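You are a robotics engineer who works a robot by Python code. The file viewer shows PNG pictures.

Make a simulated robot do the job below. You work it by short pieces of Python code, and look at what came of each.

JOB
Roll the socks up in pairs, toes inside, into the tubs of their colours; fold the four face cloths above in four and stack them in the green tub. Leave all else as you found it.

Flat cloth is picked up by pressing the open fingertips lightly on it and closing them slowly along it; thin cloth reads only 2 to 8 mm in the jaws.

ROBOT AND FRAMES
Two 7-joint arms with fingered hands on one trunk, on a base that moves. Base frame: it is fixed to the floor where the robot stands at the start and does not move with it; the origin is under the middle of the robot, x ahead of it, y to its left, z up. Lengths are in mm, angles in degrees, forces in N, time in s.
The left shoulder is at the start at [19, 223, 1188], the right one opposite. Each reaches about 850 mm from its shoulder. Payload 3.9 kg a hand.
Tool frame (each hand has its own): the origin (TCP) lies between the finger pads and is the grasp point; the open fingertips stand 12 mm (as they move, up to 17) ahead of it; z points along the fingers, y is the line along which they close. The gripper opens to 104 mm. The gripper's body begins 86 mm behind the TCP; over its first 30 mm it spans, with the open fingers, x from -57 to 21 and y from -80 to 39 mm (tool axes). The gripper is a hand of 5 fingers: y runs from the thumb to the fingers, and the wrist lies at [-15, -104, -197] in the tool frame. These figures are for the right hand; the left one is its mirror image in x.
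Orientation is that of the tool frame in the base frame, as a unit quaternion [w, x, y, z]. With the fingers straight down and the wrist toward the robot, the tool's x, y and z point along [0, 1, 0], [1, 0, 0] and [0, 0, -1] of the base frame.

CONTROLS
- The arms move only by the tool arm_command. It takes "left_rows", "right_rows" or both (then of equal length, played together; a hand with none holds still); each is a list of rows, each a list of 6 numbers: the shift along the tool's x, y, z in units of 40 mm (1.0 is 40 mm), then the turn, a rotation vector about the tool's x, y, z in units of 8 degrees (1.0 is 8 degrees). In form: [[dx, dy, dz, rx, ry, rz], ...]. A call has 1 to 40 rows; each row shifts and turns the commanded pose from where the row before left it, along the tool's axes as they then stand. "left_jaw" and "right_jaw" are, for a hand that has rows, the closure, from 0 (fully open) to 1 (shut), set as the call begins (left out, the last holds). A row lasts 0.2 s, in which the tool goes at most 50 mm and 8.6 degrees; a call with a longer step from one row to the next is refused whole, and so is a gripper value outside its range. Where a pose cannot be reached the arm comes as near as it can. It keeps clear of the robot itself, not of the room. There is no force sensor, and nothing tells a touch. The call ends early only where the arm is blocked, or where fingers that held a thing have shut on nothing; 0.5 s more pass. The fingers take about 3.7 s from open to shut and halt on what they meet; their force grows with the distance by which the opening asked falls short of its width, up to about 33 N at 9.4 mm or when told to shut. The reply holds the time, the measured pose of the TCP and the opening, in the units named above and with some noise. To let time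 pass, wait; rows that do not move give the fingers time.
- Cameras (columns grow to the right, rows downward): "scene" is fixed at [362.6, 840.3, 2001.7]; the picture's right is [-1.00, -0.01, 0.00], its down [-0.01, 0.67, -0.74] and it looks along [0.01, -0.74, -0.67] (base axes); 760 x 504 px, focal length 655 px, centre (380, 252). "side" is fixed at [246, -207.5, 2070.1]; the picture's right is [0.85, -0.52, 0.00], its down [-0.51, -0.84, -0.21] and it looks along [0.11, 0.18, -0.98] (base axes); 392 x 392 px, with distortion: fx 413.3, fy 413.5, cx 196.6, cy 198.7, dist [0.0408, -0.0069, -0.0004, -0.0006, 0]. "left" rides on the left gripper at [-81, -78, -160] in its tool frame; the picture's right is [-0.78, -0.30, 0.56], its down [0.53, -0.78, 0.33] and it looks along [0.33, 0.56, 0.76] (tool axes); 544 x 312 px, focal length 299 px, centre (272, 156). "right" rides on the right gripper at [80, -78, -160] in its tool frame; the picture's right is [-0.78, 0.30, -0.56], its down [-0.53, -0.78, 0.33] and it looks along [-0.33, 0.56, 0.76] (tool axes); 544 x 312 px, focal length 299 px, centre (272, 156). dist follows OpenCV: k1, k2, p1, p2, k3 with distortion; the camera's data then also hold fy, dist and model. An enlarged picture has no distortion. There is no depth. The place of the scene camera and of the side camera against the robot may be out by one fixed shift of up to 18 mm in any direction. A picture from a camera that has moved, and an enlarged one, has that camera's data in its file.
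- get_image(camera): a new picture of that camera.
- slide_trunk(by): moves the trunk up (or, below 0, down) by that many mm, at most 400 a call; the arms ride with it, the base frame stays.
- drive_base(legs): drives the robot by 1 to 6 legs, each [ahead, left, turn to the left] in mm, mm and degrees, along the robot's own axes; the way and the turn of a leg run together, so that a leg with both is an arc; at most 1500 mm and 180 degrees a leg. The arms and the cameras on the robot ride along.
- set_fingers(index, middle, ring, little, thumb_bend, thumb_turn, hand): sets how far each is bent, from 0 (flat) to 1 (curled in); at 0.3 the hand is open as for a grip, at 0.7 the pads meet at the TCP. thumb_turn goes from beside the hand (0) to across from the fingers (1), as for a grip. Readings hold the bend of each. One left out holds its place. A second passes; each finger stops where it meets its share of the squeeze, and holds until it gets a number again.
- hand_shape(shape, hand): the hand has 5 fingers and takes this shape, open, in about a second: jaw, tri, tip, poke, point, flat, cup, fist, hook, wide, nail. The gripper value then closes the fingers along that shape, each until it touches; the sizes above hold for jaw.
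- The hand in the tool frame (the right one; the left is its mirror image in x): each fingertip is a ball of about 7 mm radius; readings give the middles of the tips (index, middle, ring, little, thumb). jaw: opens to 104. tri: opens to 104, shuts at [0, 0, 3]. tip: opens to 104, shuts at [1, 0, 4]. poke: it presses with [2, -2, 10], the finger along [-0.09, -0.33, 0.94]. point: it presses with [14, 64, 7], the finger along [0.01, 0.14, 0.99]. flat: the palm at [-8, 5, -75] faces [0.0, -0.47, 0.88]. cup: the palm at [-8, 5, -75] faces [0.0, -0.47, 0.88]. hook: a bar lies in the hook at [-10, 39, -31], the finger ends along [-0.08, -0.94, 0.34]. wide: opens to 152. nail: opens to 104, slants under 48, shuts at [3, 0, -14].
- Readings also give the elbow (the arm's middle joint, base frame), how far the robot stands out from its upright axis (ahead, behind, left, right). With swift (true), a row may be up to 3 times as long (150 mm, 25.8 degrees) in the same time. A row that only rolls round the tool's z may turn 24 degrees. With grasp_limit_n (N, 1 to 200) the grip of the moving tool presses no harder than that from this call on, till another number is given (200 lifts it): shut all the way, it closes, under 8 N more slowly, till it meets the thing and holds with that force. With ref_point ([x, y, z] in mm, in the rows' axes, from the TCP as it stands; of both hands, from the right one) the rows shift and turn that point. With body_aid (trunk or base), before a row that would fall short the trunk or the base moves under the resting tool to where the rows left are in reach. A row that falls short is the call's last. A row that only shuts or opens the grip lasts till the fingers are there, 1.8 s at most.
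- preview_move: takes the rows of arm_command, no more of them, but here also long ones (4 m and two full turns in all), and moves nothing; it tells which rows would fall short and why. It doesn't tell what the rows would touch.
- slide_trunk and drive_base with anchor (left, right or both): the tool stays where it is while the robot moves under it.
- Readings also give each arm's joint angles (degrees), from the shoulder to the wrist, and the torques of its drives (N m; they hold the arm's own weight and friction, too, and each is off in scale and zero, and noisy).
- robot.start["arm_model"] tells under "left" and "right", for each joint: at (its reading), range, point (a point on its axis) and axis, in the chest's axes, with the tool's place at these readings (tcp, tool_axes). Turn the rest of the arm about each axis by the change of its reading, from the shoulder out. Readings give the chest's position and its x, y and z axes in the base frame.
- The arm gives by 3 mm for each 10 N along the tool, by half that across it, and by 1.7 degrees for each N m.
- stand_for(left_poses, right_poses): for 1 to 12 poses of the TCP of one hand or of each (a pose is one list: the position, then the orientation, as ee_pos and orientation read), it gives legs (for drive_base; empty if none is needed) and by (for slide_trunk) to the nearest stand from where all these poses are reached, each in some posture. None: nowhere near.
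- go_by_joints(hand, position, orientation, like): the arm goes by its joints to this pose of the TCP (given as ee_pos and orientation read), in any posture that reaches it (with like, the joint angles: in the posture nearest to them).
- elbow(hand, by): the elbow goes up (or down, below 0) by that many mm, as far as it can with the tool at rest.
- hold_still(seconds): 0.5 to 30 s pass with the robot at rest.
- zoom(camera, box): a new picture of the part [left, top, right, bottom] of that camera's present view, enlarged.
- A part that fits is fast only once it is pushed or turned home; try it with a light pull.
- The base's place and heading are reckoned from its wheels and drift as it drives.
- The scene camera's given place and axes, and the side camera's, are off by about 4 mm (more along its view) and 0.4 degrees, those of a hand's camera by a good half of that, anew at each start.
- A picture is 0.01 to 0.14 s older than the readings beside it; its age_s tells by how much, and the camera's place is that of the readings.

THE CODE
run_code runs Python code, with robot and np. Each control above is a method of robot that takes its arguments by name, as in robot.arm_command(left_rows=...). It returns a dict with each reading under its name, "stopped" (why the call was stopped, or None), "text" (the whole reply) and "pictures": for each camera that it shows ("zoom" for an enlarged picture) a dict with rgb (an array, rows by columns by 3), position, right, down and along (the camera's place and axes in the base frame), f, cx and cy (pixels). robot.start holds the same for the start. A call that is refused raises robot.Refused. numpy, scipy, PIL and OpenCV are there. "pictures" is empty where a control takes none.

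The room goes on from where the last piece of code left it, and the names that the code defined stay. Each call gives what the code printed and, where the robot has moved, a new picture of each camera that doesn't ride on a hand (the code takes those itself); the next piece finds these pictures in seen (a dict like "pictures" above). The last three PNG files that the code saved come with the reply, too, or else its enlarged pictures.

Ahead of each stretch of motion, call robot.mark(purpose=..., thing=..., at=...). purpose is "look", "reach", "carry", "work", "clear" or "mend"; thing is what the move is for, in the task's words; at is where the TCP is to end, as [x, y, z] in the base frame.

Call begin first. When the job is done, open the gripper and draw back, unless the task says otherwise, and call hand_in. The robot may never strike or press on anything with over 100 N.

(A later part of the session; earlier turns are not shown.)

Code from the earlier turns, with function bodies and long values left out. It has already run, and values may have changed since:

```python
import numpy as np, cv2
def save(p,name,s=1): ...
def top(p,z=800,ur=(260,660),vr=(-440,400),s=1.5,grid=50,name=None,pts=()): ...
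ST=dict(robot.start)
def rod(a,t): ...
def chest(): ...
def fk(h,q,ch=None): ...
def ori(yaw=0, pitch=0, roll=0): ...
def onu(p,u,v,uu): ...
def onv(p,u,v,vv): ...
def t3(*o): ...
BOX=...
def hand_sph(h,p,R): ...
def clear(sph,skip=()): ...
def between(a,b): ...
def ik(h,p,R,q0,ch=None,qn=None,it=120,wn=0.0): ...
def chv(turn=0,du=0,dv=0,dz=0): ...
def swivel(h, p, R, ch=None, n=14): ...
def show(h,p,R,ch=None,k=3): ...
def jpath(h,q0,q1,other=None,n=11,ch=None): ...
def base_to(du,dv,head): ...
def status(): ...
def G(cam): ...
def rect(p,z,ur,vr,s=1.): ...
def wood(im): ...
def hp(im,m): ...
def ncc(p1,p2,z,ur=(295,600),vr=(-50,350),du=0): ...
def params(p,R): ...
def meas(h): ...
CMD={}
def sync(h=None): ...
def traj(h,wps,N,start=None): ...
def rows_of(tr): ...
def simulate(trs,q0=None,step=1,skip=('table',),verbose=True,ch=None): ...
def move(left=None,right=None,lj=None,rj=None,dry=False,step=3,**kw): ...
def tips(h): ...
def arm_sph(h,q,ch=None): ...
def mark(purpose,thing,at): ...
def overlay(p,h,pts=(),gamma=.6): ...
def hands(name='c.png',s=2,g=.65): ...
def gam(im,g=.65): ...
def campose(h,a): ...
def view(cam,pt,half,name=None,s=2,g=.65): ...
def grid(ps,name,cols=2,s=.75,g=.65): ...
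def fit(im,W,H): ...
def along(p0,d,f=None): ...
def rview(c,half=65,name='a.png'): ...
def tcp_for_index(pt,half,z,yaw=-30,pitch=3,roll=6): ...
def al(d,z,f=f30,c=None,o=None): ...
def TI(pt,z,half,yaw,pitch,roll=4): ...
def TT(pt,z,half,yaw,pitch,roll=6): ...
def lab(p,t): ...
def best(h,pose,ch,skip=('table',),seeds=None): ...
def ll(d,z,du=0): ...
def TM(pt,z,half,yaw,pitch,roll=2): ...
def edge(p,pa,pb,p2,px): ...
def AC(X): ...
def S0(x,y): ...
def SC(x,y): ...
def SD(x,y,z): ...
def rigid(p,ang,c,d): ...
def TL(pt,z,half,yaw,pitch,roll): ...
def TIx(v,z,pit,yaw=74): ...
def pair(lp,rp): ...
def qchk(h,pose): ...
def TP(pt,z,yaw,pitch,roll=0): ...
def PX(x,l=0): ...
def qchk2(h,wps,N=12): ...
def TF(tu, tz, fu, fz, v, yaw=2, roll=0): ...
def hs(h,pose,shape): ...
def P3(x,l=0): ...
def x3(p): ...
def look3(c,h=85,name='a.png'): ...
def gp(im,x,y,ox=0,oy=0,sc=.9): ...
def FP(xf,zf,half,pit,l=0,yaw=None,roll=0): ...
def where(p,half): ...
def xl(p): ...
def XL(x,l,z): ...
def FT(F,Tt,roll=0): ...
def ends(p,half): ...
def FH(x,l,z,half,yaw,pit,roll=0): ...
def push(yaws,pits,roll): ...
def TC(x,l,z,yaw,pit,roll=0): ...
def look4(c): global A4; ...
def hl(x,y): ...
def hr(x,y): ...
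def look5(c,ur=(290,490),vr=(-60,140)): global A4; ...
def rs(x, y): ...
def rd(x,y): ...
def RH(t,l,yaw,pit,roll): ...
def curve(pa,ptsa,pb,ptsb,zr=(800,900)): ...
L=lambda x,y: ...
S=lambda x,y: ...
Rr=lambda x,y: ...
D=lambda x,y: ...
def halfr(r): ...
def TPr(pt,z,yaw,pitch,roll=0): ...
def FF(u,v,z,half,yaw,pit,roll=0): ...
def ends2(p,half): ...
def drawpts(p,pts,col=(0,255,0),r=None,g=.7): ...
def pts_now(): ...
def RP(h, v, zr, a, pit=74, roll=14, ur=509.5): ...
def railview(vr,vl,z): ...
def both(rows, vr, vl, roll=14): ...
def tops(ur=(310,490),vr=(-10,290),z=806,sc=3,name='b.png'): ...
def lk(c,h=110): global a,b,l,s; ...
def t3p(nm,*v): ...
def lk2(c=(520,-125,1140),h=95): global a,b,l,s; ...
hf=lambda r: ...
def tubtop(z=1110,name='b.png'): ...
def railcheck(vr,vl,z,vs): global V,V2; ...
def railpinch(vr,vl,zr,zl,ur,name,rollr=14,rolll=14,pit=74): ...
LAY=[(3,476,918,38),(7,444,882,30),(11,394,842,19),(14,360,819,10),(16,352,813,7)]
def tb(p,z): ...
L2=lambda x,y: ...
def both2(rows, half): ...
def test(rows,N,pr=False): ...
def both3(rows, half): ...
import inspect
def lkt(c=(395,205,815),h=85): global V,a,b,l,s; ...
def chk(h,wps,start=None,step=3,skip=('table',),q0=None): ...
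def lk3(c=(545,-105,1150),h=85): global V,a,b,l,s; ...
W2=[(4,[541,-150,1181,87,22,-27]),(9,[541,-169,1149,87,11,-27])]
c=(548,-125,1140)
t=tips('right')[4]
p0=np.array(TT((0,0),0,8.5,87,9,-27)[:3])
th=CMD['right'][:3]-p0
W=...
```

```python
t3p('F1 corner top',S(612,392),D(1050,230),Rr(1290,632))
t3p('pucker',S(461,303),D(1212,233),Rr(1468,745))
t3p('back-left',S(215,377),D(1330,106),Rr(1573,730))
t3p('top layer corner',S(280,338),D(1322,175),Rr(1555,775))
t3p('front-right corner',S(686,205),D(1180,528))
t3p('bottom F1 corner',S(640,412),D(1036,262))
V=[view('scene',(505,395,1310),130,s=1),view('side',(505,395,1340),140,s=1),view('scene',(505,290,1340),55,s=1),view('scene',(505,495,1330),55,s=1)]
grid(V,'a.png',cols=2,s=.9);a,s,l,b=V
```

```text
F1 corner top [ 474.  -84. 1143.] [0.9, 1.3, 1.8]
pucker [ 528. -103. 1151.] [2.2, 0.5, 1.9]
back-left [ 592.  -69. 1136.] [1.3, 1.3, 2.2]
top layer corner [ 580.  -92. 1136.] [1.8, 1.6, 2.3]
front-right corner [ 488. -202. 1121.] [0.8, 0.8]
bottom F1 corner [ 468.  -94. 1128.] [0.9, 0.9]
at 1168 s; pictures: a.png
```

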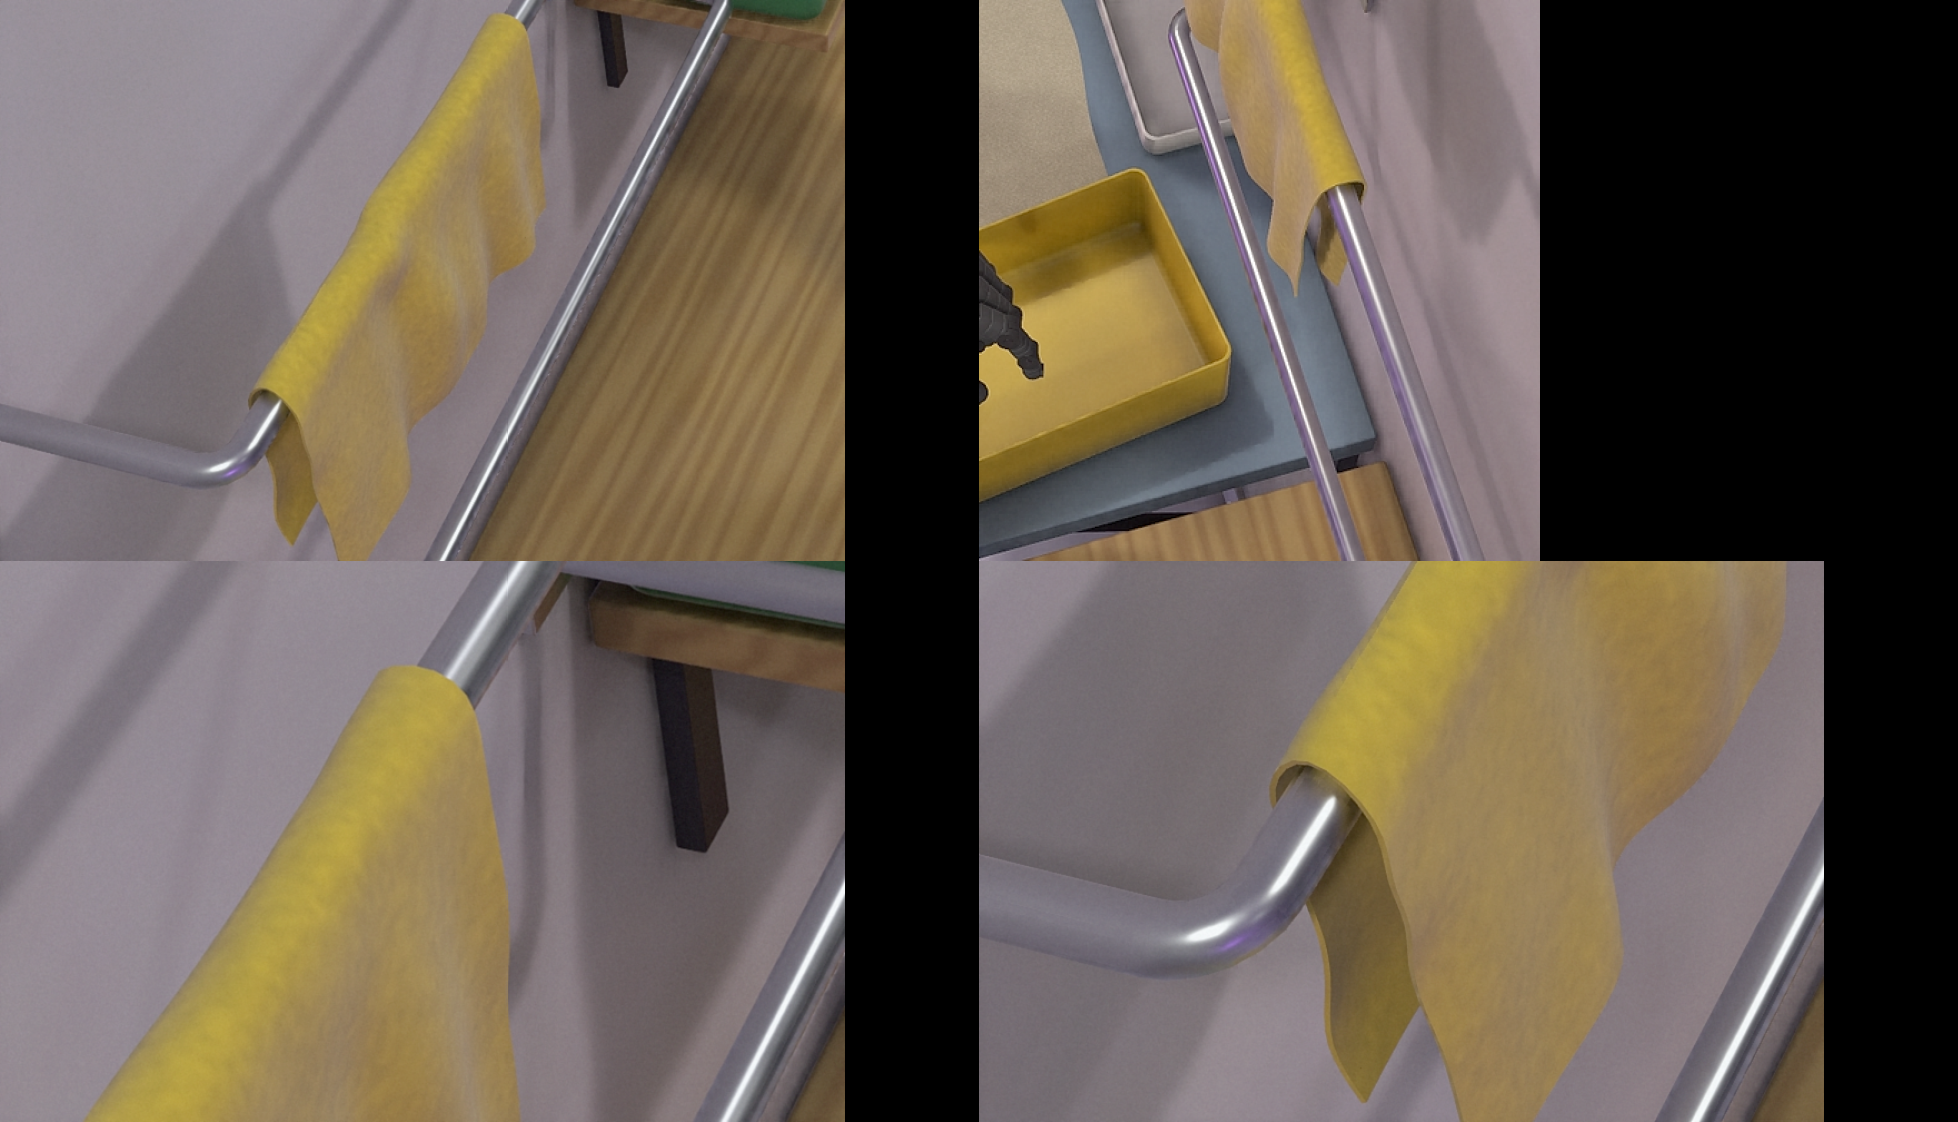

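```python
vr,vl=293.5,491.
WR=[(6,[450,-110,1265,56,30,-8]),(13,[385,60,1315,30,50,5]),(20,[395,235,1348,8,68,16]),(25,[442,vr,1355,0,74,20])]
WL=[(8,[350,440,1130,-10,50,-15]),(17,[385,482,1300,-3,68,-14]),(25,[442,vl,1355,0,74,-14])]
trs=move(left=WL,right=WR,dry=True,step=3)
qpre=simulate(trs,verbose=False)
```

```text
max step 30.6 4.4
 0 l [  2  68  -7 130  38 -25  43] e0 [(99, 'tray', 'thm'), (129, 'lrail2', 'lit')] | r [105  43 -73  41 126 -81 -71] e0 [(67, 'wall', 'lit'), (77, 'tubs', 'thm')] | (505, 'cam', 'up')
 3 l [ -1  69  -2 131  38 -25  45] e0 [(119, 'tray', 'thm'), (123, 'lrail2', 'lit')] | r [105  51 -73  58 126 -72 -58] e0 [(85, 'tubs', 'thm'), (91, 'wall', 'lit')] | (524, 'cam', 'up')
 6 l [ -7  71  10 133  39 -24  47] e0 [(124, 'lrail2', 'lit'), (137, 'upcloth', 'lit')] | r [105  61 -74  80 123 -58 -37] e0 [(72, 'uprail', 'fm'), (75, 'urail2', 'fm')] | (526, 'fm', 'fm')
 9 l [ -7  71  18 133  40 -24  48] e0 [(119, 'upcloth', 'fm'), (138, 'lrail2', 'fm')] | r [109  66 -77 101 110 -42  -9] e0 [(56, 'uprail', 'fm'), (59, 'urail2', 'fm')] | (481, 'fm', 'fm')
12 l [  0  72  19 132  39 -26  51] e0 [(114, 'upcloth', 'fm'), (150, 'urail2', 'fm')] | r [115  63 -82 118  69 -34  44] e0 [(76, 'uprail', 'lit'), (78, 'urail2', 'lit')] | (415, 'fm', 'fm')
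15 l [ 15  74  11 128  35 -27  56] e0 [(108, 'upcloth', 'fm'), (122, 'urail2', 'fm')] | r [109  50 -77 123  34 -49  78] e0 [(92, 'urail2', 'lit'), (112, 'uprail', 'lit')] | (325, 'cam', 'cam')
18 l [ 31  74  -1 124  32 -28  57] e0 [(97, 'upcloth', 'fm'), (108, 'urail2', 'fm')] | r [106  31 -77 120  13 -67  89] e0 [(102, 'urail2', 'fm'), (124, 'upcloth', 'fm')] | (220, 'cam', 'cam')
21 l [ 46  68 -12 118  31 -29  52] e0 [(76, 'upcloth', 'fm'), (88, 'urail2', 'fm')] | r [106  18 -80 113   2 -75  93] e0 [(100, 'upcloth', 'fm'), (101, 'urail2', 'fm')] | (145, 'cam', 'cam')
24 l [ 53  64 -17 114  31 -29  49] e0 [(63, 'upcloth', 'fm'), (76, 'urail2', 'fm')] | r [105  10 -83 100  -6 -74  95] e0 [(62, 'upcloth', 'fm'), (74, 'urail2', 'fm')] | (92, 'cam', 'cam')
25 l [ 54  64 -18 113  30 -29  48] e0 [(62, 'upcloth', 'fm'), (75, 'urail2', 'fm')] | r [104   9 -83  99  -7 -73  95] e0 [(58, 'upcloth', 'fm'), (71, 'urail2', 'fm')] | (88, 'cam', 'cam')
every row is in reach
left fingertips at the last pose, as now bent (base frame): [[567.0, 354.0, 1378.0], [520.0, 388.0, 1363.0], [522.0, 406.0, 1361.0], [521.0, 420.0, 1361.0], [553.0, 358.0, 1329.0]]
right fingertips at the last pose, as now bent (base frame): [[516.0, 163.0, 1378.0], [459.0, 153.0, 1363.0], [452.0, 135.0, 1360.0], [446.0, 124.0, 1360.0], [501.0, 167.0, 1329.0]]
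at 1168 s; pictures: scene, side
```

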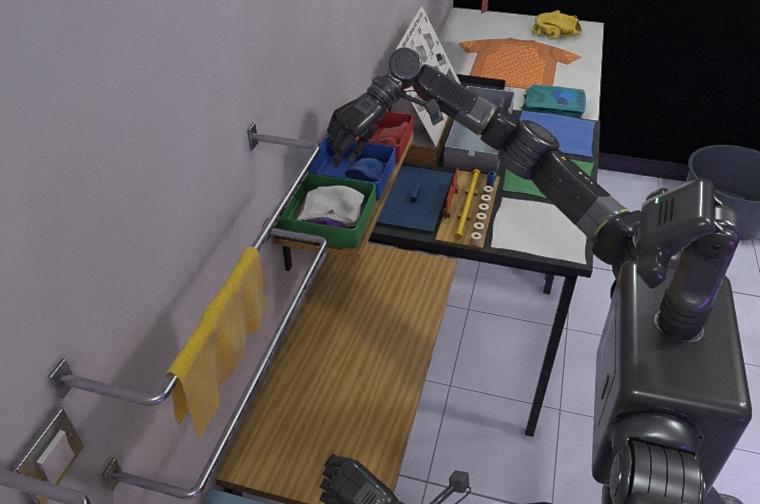

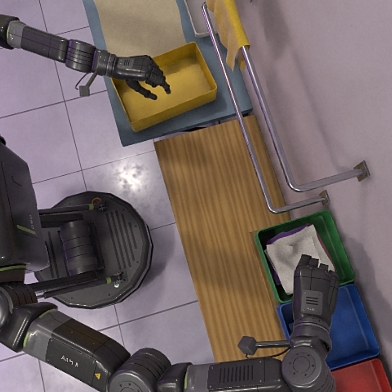

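```python
mark('reach','yellow face cloth',WR[-1][1])
r=move(left=WL,right=WR)
print(ST['left_joint angles'],ST['right_joint angles'])
railcheck(vr,vl,1360,(274,293,492,513))
```

```text
left at [ 4.4390e+02  4.9260e+02  1.3547e+03  9.0000e-01  7.3800e+01 -1.5200e+01] off [ 1.9  1.6 -0.3  0.9 -0.2 -1.2] gap 37.7 elb [  39.  679. 1113.]
right at [4.4380e+02 2.9350e+02 1.3554e+03 8.0000e-01 7.3700e+01 1.9100e+01] off [ 1.8  0.   0.4  0.8 -0.3 -0.9] gap 35.3 elb [ 229.  -90. 1261.]
[54.4, 63.9, -18.0, 112.6, 31.7, -28.9, 47.7] [104.0, 9.0, -81.9, 98.6, -6.6, -72.8, 93.9]
at 1173 s; pictures: scene, side, a.png, c.png
```

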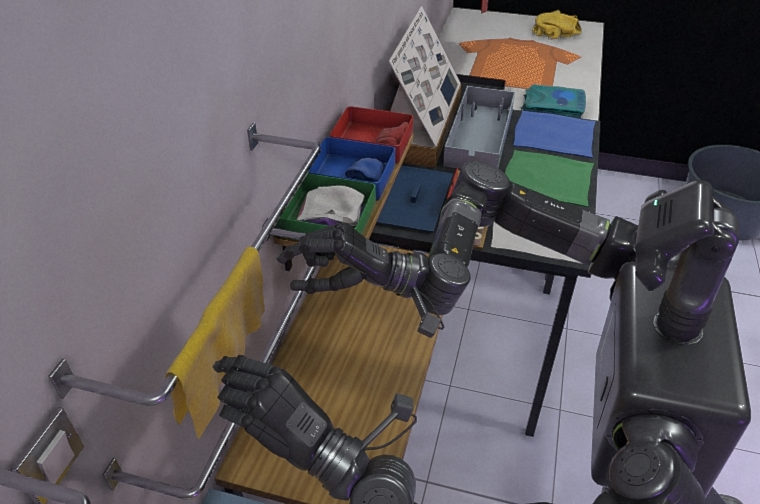

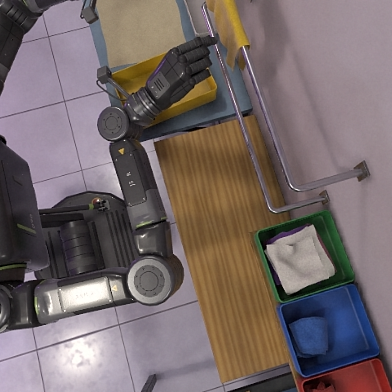

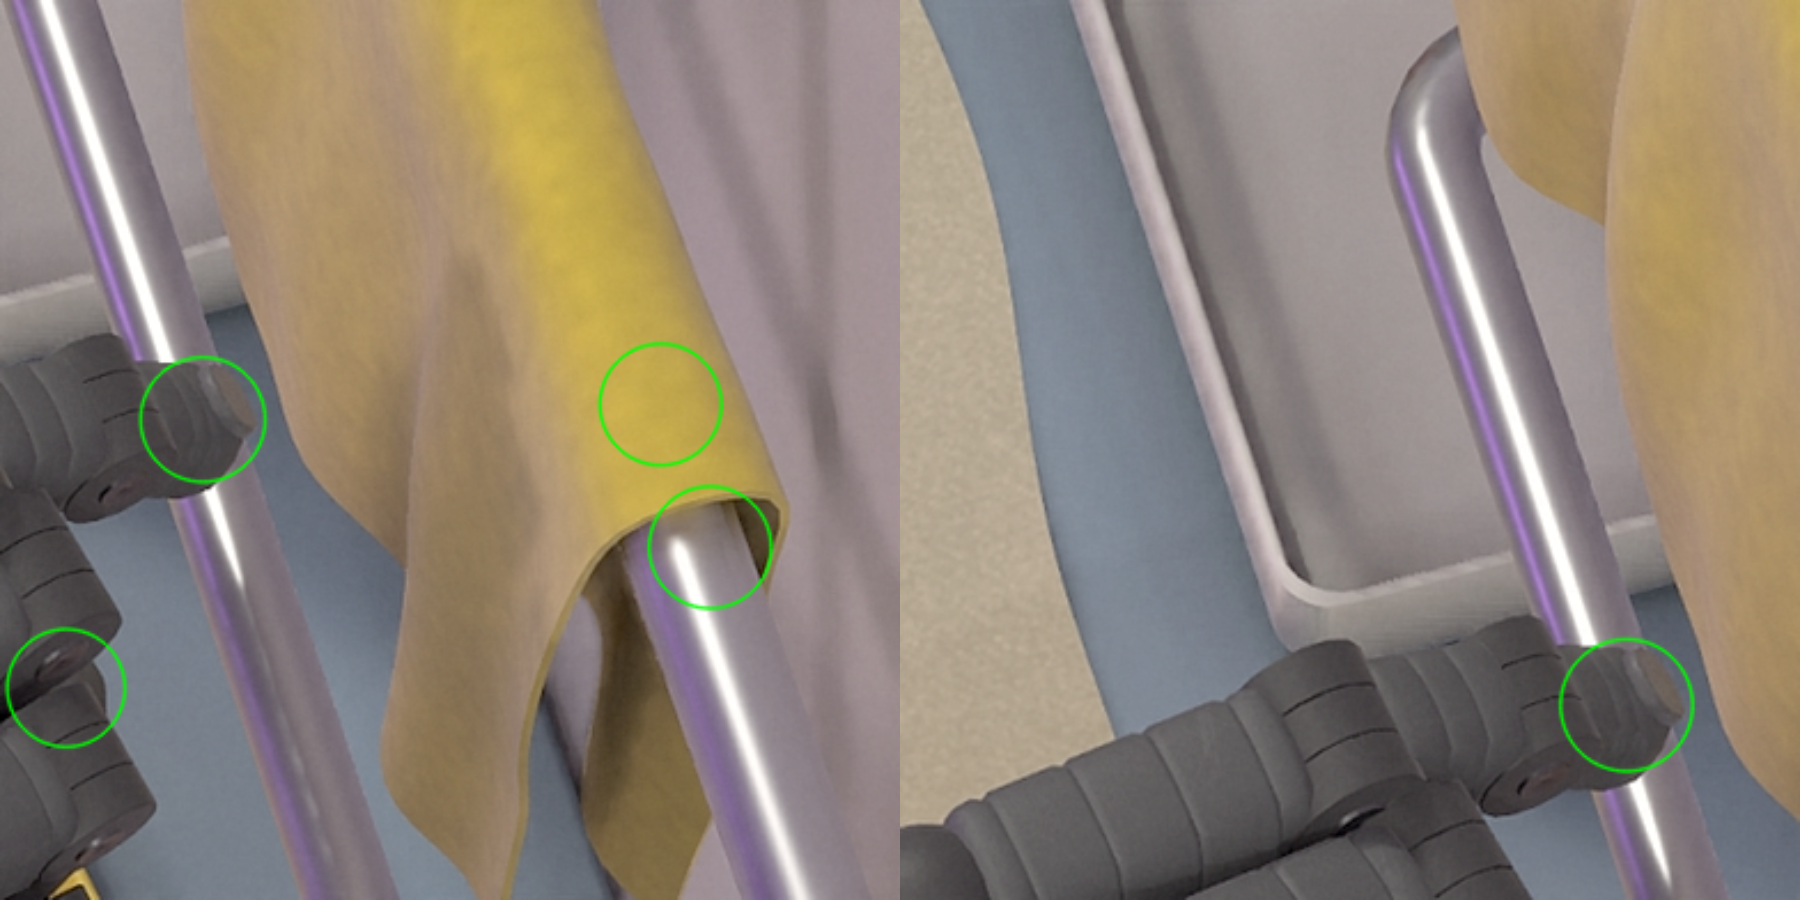

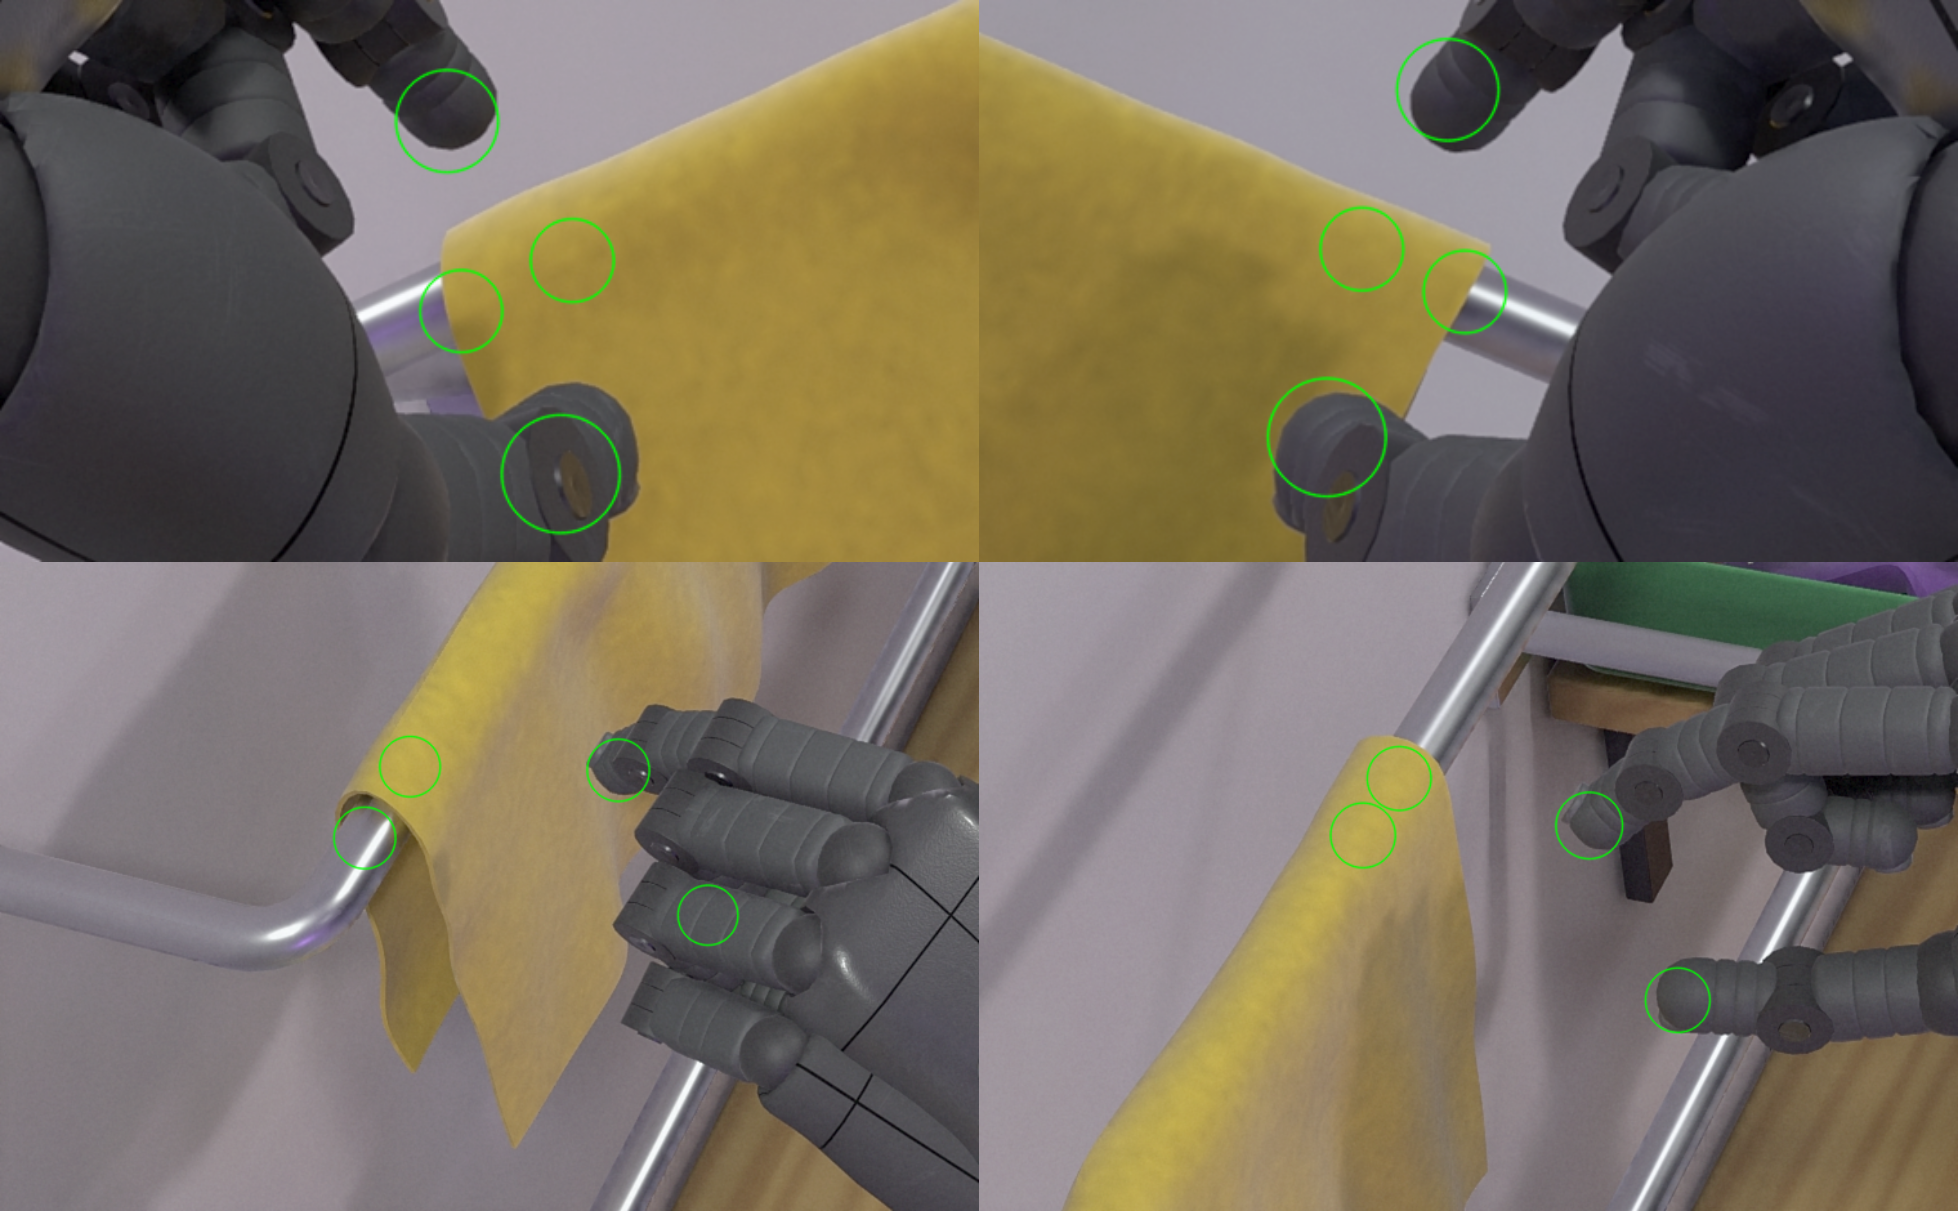

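```python
V=[view('scene',(495,395,1290),135,s=1),view('side',(495,290,1290),70,s=1),view('left',(495,430,1270),130,s=1),view('right',(495,340,1270),130,s=1)]
grid(V,'a.png',cols=2,s=.9);a,s,l,b=V
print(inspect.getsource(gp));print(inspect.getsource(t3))
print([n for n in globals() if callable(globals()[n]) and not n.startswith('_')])
```

```text
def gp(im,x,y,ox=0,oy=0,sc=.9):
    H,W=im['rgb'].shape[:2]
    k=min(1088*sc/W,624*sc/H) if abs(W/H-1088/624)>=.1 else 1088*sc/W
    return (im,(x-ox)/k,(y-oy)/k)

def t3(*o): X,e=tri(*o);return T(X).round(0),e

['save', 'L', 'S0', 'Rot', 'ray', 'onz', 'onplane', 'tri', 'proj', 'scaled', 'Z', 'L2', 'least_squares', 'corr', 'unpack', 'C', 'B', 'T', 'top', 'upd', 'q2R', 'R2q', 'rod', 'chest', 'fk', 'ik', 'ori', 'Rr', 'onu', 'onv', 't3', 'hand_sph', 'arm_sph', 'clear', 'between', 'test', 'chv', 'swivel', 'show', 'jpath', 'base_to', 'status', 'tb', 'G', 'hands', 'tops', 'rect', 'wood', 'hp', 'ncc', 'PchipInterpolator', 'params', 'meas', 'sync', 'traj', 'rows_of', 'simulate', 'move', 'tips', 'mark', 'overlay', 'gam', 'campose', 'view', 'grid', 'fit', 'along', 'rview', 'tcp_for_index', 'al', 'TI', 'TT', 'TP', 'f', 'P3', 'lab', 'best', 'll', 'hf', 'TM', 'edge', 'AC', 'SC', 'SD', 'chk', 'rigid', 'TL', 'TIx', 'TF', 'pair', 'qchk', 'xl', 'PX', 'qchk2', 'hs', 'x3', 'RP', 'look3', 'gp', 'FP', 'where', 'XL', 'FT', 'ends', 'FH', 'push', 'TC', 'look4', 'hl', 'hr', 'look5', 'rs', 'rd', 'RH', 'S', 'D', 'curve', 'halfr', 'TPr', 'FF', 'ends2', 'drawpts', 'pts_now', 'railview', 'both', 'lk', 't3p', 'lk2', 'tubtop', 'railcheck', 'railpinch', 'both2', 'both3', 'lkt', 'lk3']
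at 1173 s; pictures: a.png
```

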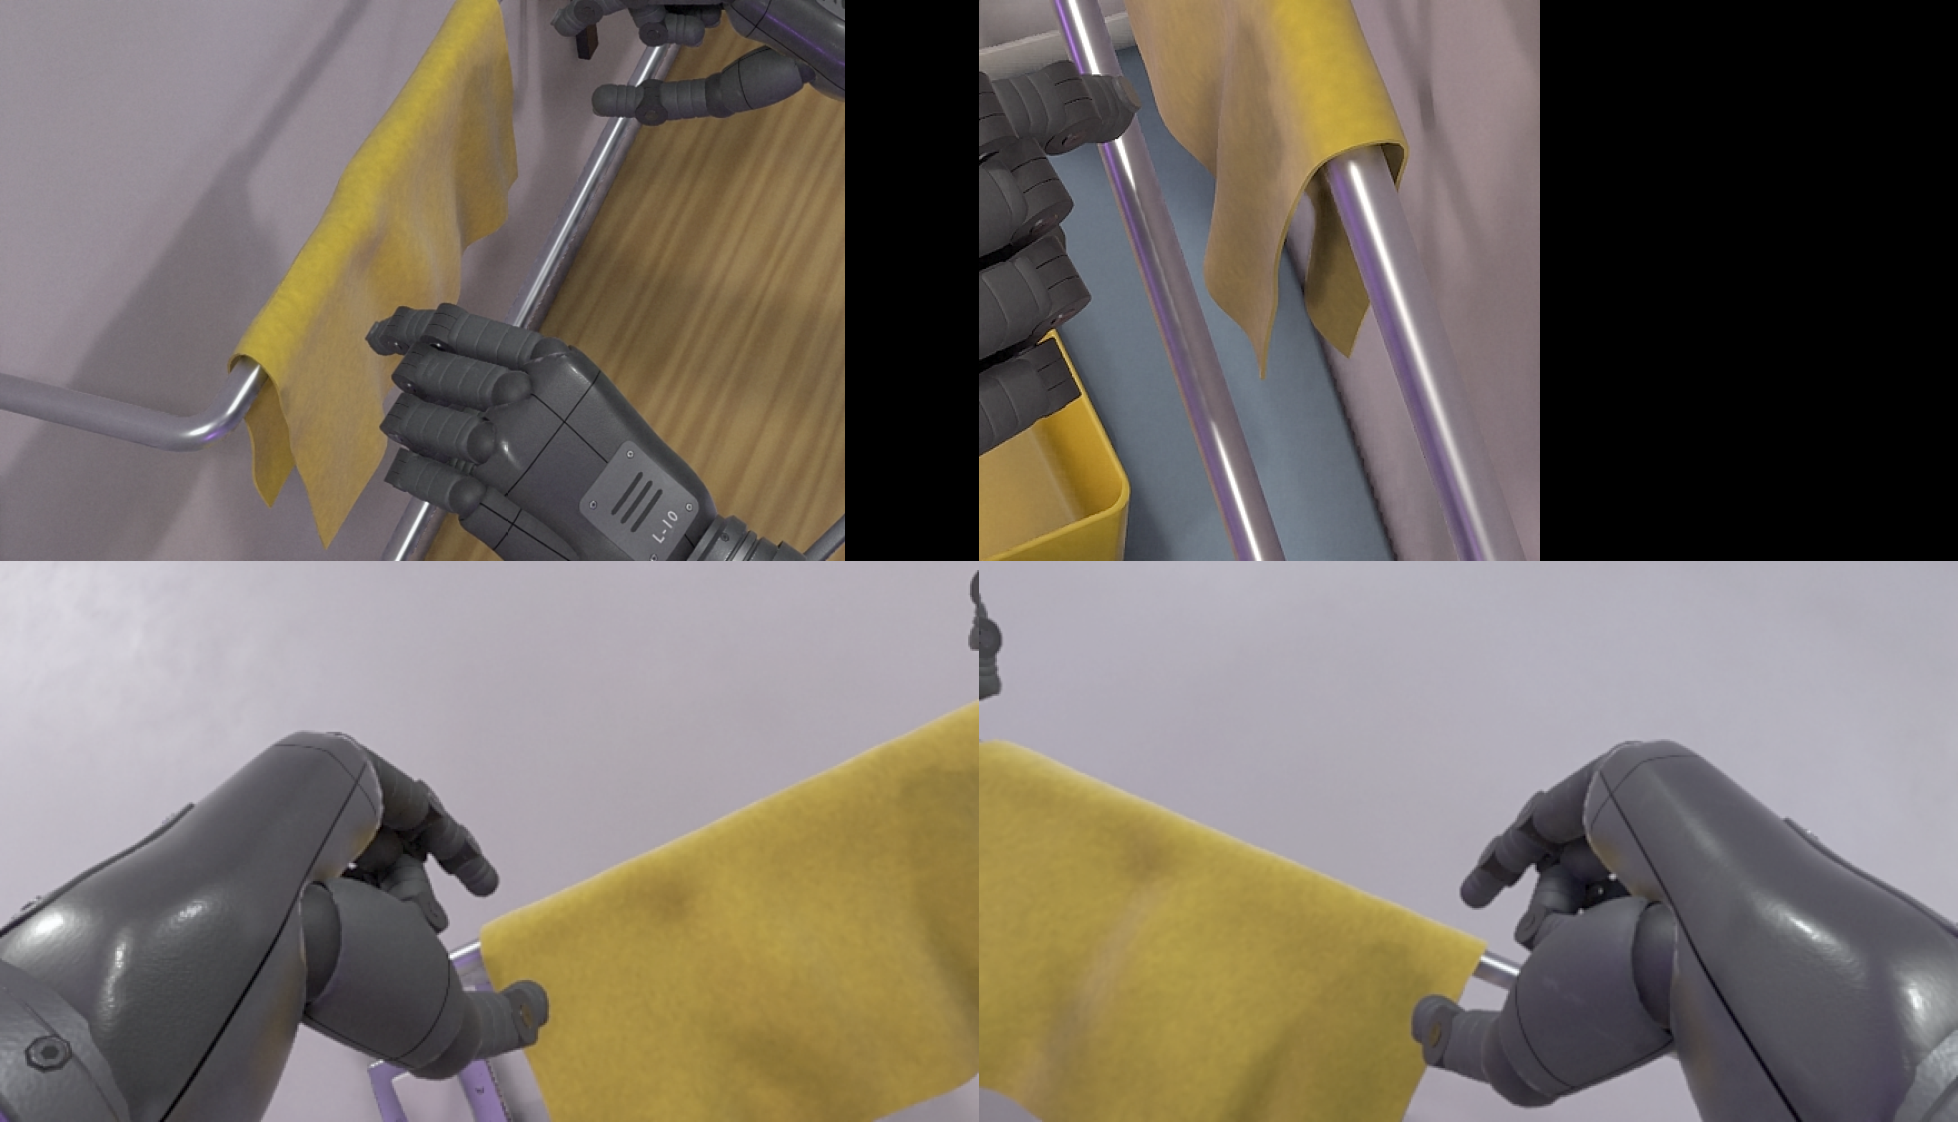

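```python
for nm,o,vv in (('L front',S(327,548),510),('L back',S(270,506),510),('R front',D(1263,379),276),('R back',D(1349,357),276),('R front scene',S(517,172),276)):
    for dv in (-4,0,4):
        try: print(nm,vv+dv,np.round(onv(*o,vv+dv)),end=' | ')
        except Exception as e: print(e)
    print()
```

```text
L front 506 [ 504.  506. 1225.] | L front 510 [ 500.  510. 1233.] | L front 514 [ 496.  514. 1241.] | 
L back 506 [ 527.  506. 1250.] | L back 510 [ 523.  510. 1257.] | L back 514 [ 519.  514. 1265.] | 
R front 272 [ 491.  272. 1277.] | R front 276 [ 493.  276. 1269.] | R front 280 [ 495.  280. 1261.] | 
R back 272 [ 514.  272. 1276.] | R back 276 [ 516.  276. 1269.] | R back 280 [ 518.  280. 1261.] | 
R front scene 272 [ 507.  272. 1236.] | R front scene 276 [ 505.  276. 1241.] | R front scene 280 [ 503.  280. 1246.] |
at 1173 s; pictures: none, as the robot has not moved
```

```python
vr,vl=295.,490.
r=railpinch(vr,vl,1360.0,1360.3,506.8,'yellow face cloth',rollr=20,rolll=14)
V=railview(vr,vl,1360)
```

```text
left at [ 5.0290e+02  4.9240e+02  1.3613e+03  9.0000e-01  7.3800e+01 -1.5200e+01] off [ 1.8  1.7 -0.6  0.9 -0.2 -1.2] gap 37.7 elb [  84.  656. 1119.]
right at [5.0360e+02 2.9250e+02 1.3611e+03 8.0000e-01 7.3700e+01 1.9100e+01] off [ 2.3 -1.4 -0.5  0.8 -0.3 -0.9] gap 35.3 elb [ 231.  -81. 1257.]
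[[ 512.6  491.6 1384. ]
 [ 498.2  492.5 1335.8]] [[ 513.9  293.8 1383.7]
 [ 499.   293.7 1335.5]]
left at [ 4.848e+02  4.920e+02  1.367e+03  9.000e-01  7.380e+01 -1.520e+01] off [ 1.9  1.2 -0.2  0.9 -0.2 -1.2] gap 0.0 elb [  75.  663. 1121.]
right at [4.8480e+02 2.9310e+02 1.3664e+03 8.0000e-01 7.3700e+01 1.9100e+01] off [ 1.9 -0.8 -0.4  0.8 -0.3 -0.9] gap 0.0 elb [ 228.  -85. 1263.]
[[ 489.4  489.4 1371.8]
 [ 484.3  491.2 1357. ]] [[ 490.2  296.9 1371.6]
 [ 484.9  293.1 1356.3]]
at 1182 s; pictures: scene, side, a.png
```

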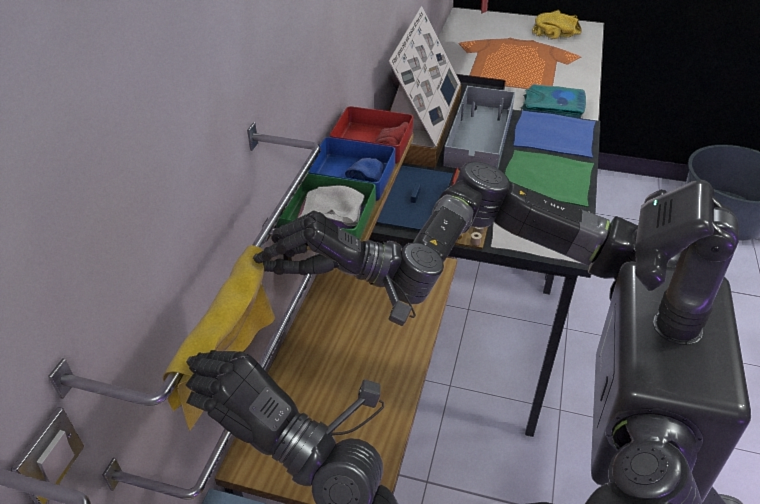

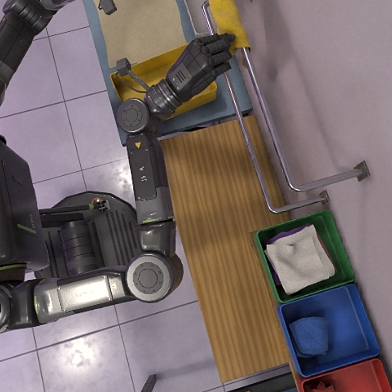

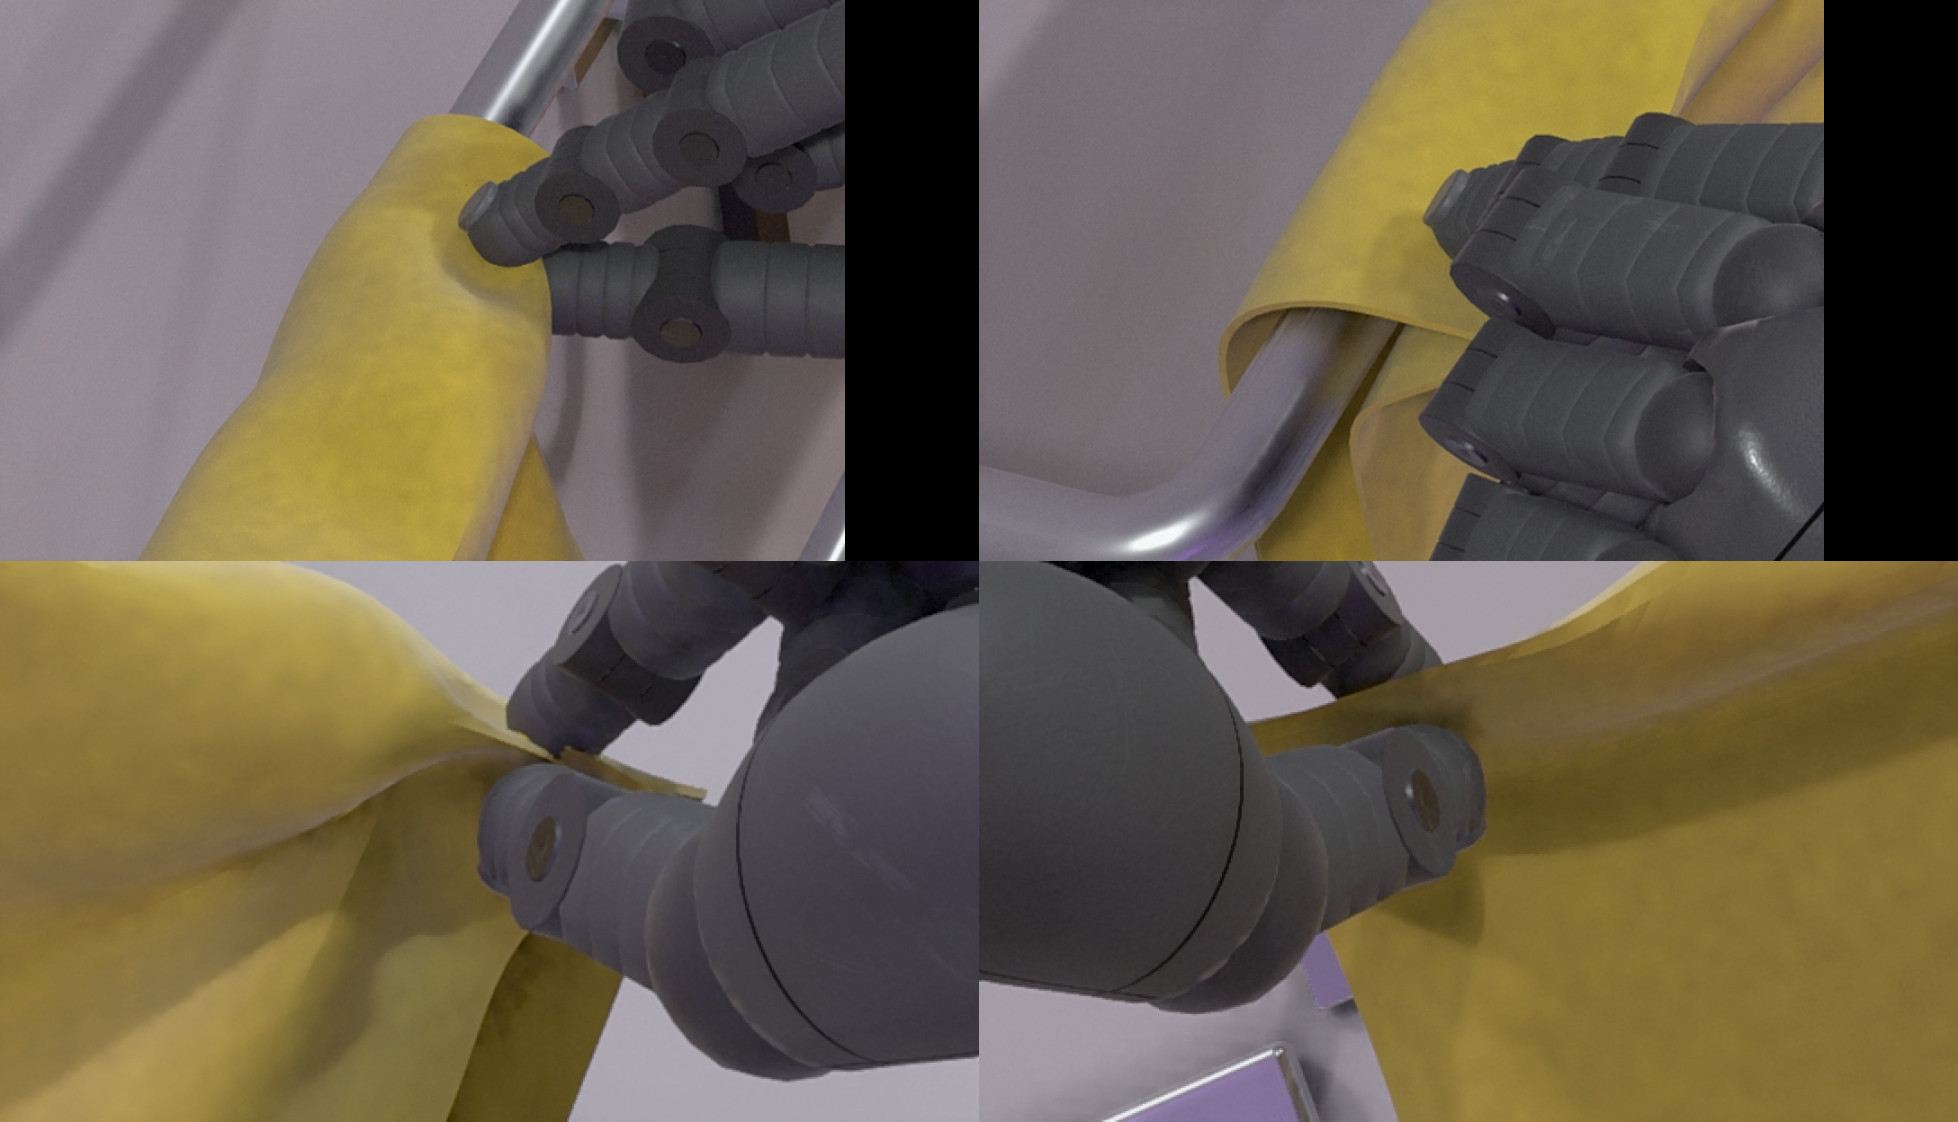

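```python
vc=(vr+vl)/2;half=(vl-vr)/2+0.3
print(CMD)
rowsY=[(5,432,vc,1376,65,0,0,0,15,19),(11,374,vc-8,1362,54,0,0,0,15,17),(17,368,vc-100,1270,47,0,0,0,14,15),(23,378,vc-200,1125,43,0,0,0,14,14),(28,415,vc-246,1005,42,0,0,0,14,14),(32,470,vc-254,945,42,0,0,0,14,14)]
WL,WR=both3(rowsY,half)
BOX.pop('upcloth',None)
trs=move(left=WL,right=WR,dry=True,step=4)
q=simulate(trs,verbose=False)
L2_,R2_=both(LAY,vc-254-half,vc-254+half,14)
simulate({'left':traj('left',L2_,16,start=WL[-1][1]),'right':traj('right',R2_,16,start=WR[-1][1])},q0=q,step=4);
```

```text
{'left': array([ 482.85411834,  490.72576569, 1367.16637107,    0.        ,
         74.        ,  -14.        ]), 'right': array([ 482.94237112,  293.97393957, 1366.841065  ,    0.        ,
         74.        ,   20.        ])}
max step 31.3 2.4
 0 l [ 63  58 -25 104  33 -28  41] e0 [(53, 'urail2', 'fm'), (153, 'wall', 'fm')] | r [104   8 -82  90  -7 -65  95] e0 [(50, 'urail2', 'fm'), (149, 'wall', 'fm')] | (87, 'cam', 'cam')
 4 l [ 68  65 -27 110  45 -37  42] e0 [(81, 'urail2', 'fm'), (185, 'wall', 'fm')] | r [108   8 -79  96   5 -73  90] e0 [(78, 'urail2', 'fm'), (182, 'wall', 'fm')] | (87, 'cam', 'cam')
 8 l [ 72  71 -26 116  56 -48  42] e0 [(110, 'urail2', 'fm'), (224, 'wall', 'fm')] | r [111   7 -74 102  17 -84  87] e0 [(108, 'urail2', 'fm'), (216, 'tubs', 'elb')] | (83, 'cam', 'cam')
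12 l [ 75  73 -27 120  61 -56  44] e0 [(120, 'urail2', 'fm'), (242, 'wall', 'fm')] | r [111   7 -72 106  24 -91  86] e0 [(119, 'urail2', 'fm'), (219, 'tubs', 'elb')] | (78, 'cam', 'cam')
16 l [ 73  66 -32 131  47 -66  58] e0 [(112, 'urail2', 'fm'), (221, 'lrail2', 'thm')] | r [105  19 -72 120  25 -94  88] e0 [(112, 'urail2', 'fm'), (195, 'uprail', 'lit')] | (70, 'cam', 'cam')
20 l [ 66  56 -42 138  28 -74  68] e0 [(141, 'urail2', 'fm'), (150, 'lrail2', 'fm')] | r [ 95  34 -77 132  20 -89  91] e0 [(141, 'urail2', 'fm'), (150, 'lrail2', 'fm')] | (67, 'cam', 'cam')
24 l [ 55  45 -53 136   5 -75  73] e0 [(94, 'lrail2', 'fm'), (131, 'tray', 'elb')] | r [ 82  47 -85 135   4 -77  95] e0 [(87, 'tubs', 'lit'), (94, 'lrail2', 'fm')] | (66, 'cam', 'cam')
28 l [ 46  38 -61 124 -12 -65  77] e0 [(91, 'lrail2', 'fm'), (101, 'tray', 'elb')] | r [ 71  52 -90 126 -12 -63 102] e0 [(35, 'shelf', 'lit'), (49, 'tubs', 'lit')] | (66, 'cam', 'cam')
32 l [ 44  33 -62 107 -19 -53  82] e0 [(62, 'tray', 'fore'), (111, 'ltable', 'elb')] | r [ 67  47 -91 109 -20 -53 109] e0 [(59, 'shelf', 'kn'), (74, 'bracket', 'kn')] | (66, 'cam', 'cam')
every row is in reach
left fingertips at the last pose, as now bent (base frame): [[523.0, 101.0, 946.0], [486.0, 135.0, 983.0], [488.0, 154.0, 983.0], [489.0, 167.0, 984.0], [512.0, 105.0, 937.0]]
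right fingertips at the last pose, as now bent (base frame): [[472.0, -86.0, 946.0], [423.0, -98.0, 982.0], [414.0, -114.0, 984.0], [409.0, -126.0, 985.0], [460.0, -85.0, 937.0]]
 0 l [ 44  33 -62 107 -19 -53  82] e0 [(62, 'tray', 'fore'), (111, 'ltable', 'elb')] | r [ 67  47 -91 109 -20 -53 109] e0 [(59, 'shelf', 'kn'), (74, 'bracket', 'kn')] | (66, 'cam', 'cam')
 4 l [ 44  32 -63 103 -14 -52  81] e0 [(50, 'tray', 'fore'), (109, 'ltable', 'elb')] | r [ 66  45 -93 105 -15 -50 108] e0 [(90, 'shelf', 'palm'), (99, 'bracket', 'kn')] | (66, 'cam', 'cam')
 8 l [ 42  34 -65 107  -7 -57  80] e0 [(47, 'tray', 'fore'), (109, 'ltable', 'fore')] | r [ 66  47 -95 109  -7 -52 106] e0 [(127, 'shelf', 'palm'), (136, 'bracket', 'kn')] | (66, 'cam', 'cam')
12 l [ 40  36 -67 111   3 -63  78] e0 [(49, 'tray', 'fore'), (84, 'ltable', 'kn')] | r [ 66  48 -98 114   4 -54 103] e0 [(164, 'shelf', 'heel'), (182, 'tubs', 'heel')] | (66, 'cam', 'cam')
16 l [ 41  36 -67 112  12 -66  77] e0 [(52, 'tray', 'fore'), (73, 'ltable', 'kn')] | r [  67   48 -100  114   14  -54  100] e0 [(179, 'shelf', 'heel'), (197, 'tubs', 'heel')] | (66, 'cam', 'cam')
at 1183 s; pictures: scene, side
```

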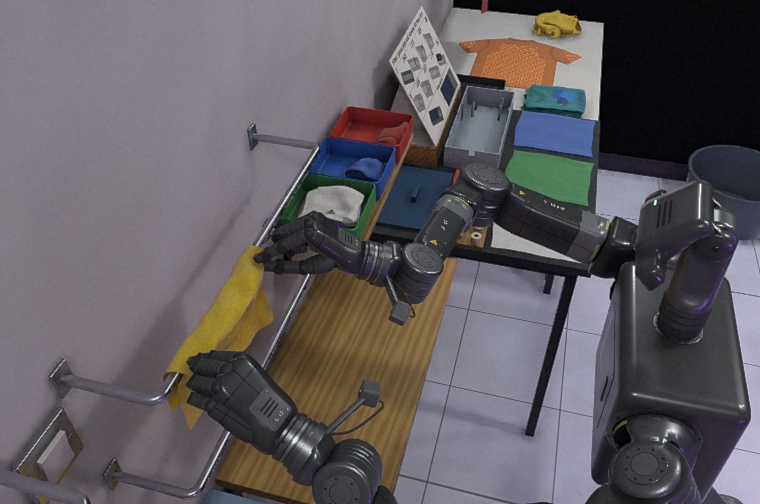

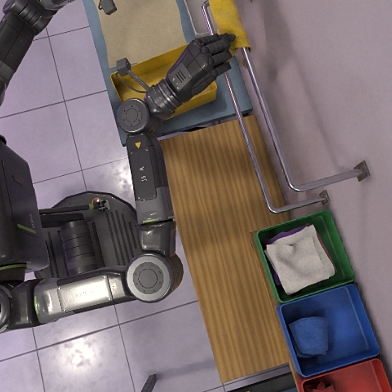

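```python
half=98.2
rowsY=[(5,432,vc,1376,65,0,0,0,15,19),(11,374,vc-8,1362,54,0,0,0,15,17),(17,368,vc-100,1270,47,0,0,0,14,15),(23,376,vc-195,1125,43,0,0,0,14,14),(28,410,vc-240,1000,42,0,0,0,14,14),(32,470,vc-254,945,42,0,0,0,14,14)]
WL,WR=both3(rowsY,half)
mark('carry','yellow face cloth',WR[-1][1])
r=move(left=WL,right=WR,grasp_limit_n=6)
V=[view('scene',(480,138,880),130,s=1),view('side',(480,138,880),160,s=1),view('left',(480,138,880),120,s=1),view('right',(480,138,880),120,s=1)]
grid(V,'a.png',cols=2,s=.9);a,s,l,b=V
```

```text
left at [ 4.714e+02  2.377e+02  9.456e+02 -2.000e-01  4.200e+01 -1.380e+01] off [ 1.4  1.   0.6 -0.2 -0.   0.2] gap 0.0 elb [105. 554. 985.]
right at [471.5  38.6 945.1  -0.   41.7  14. ] off [ 1.5 -1.7  0.1 -0.  -0.3  0. ] gap 0.0 elb [ 129. -283. 1091.]
at 1190 s; pictures: scene, side, a.png
```

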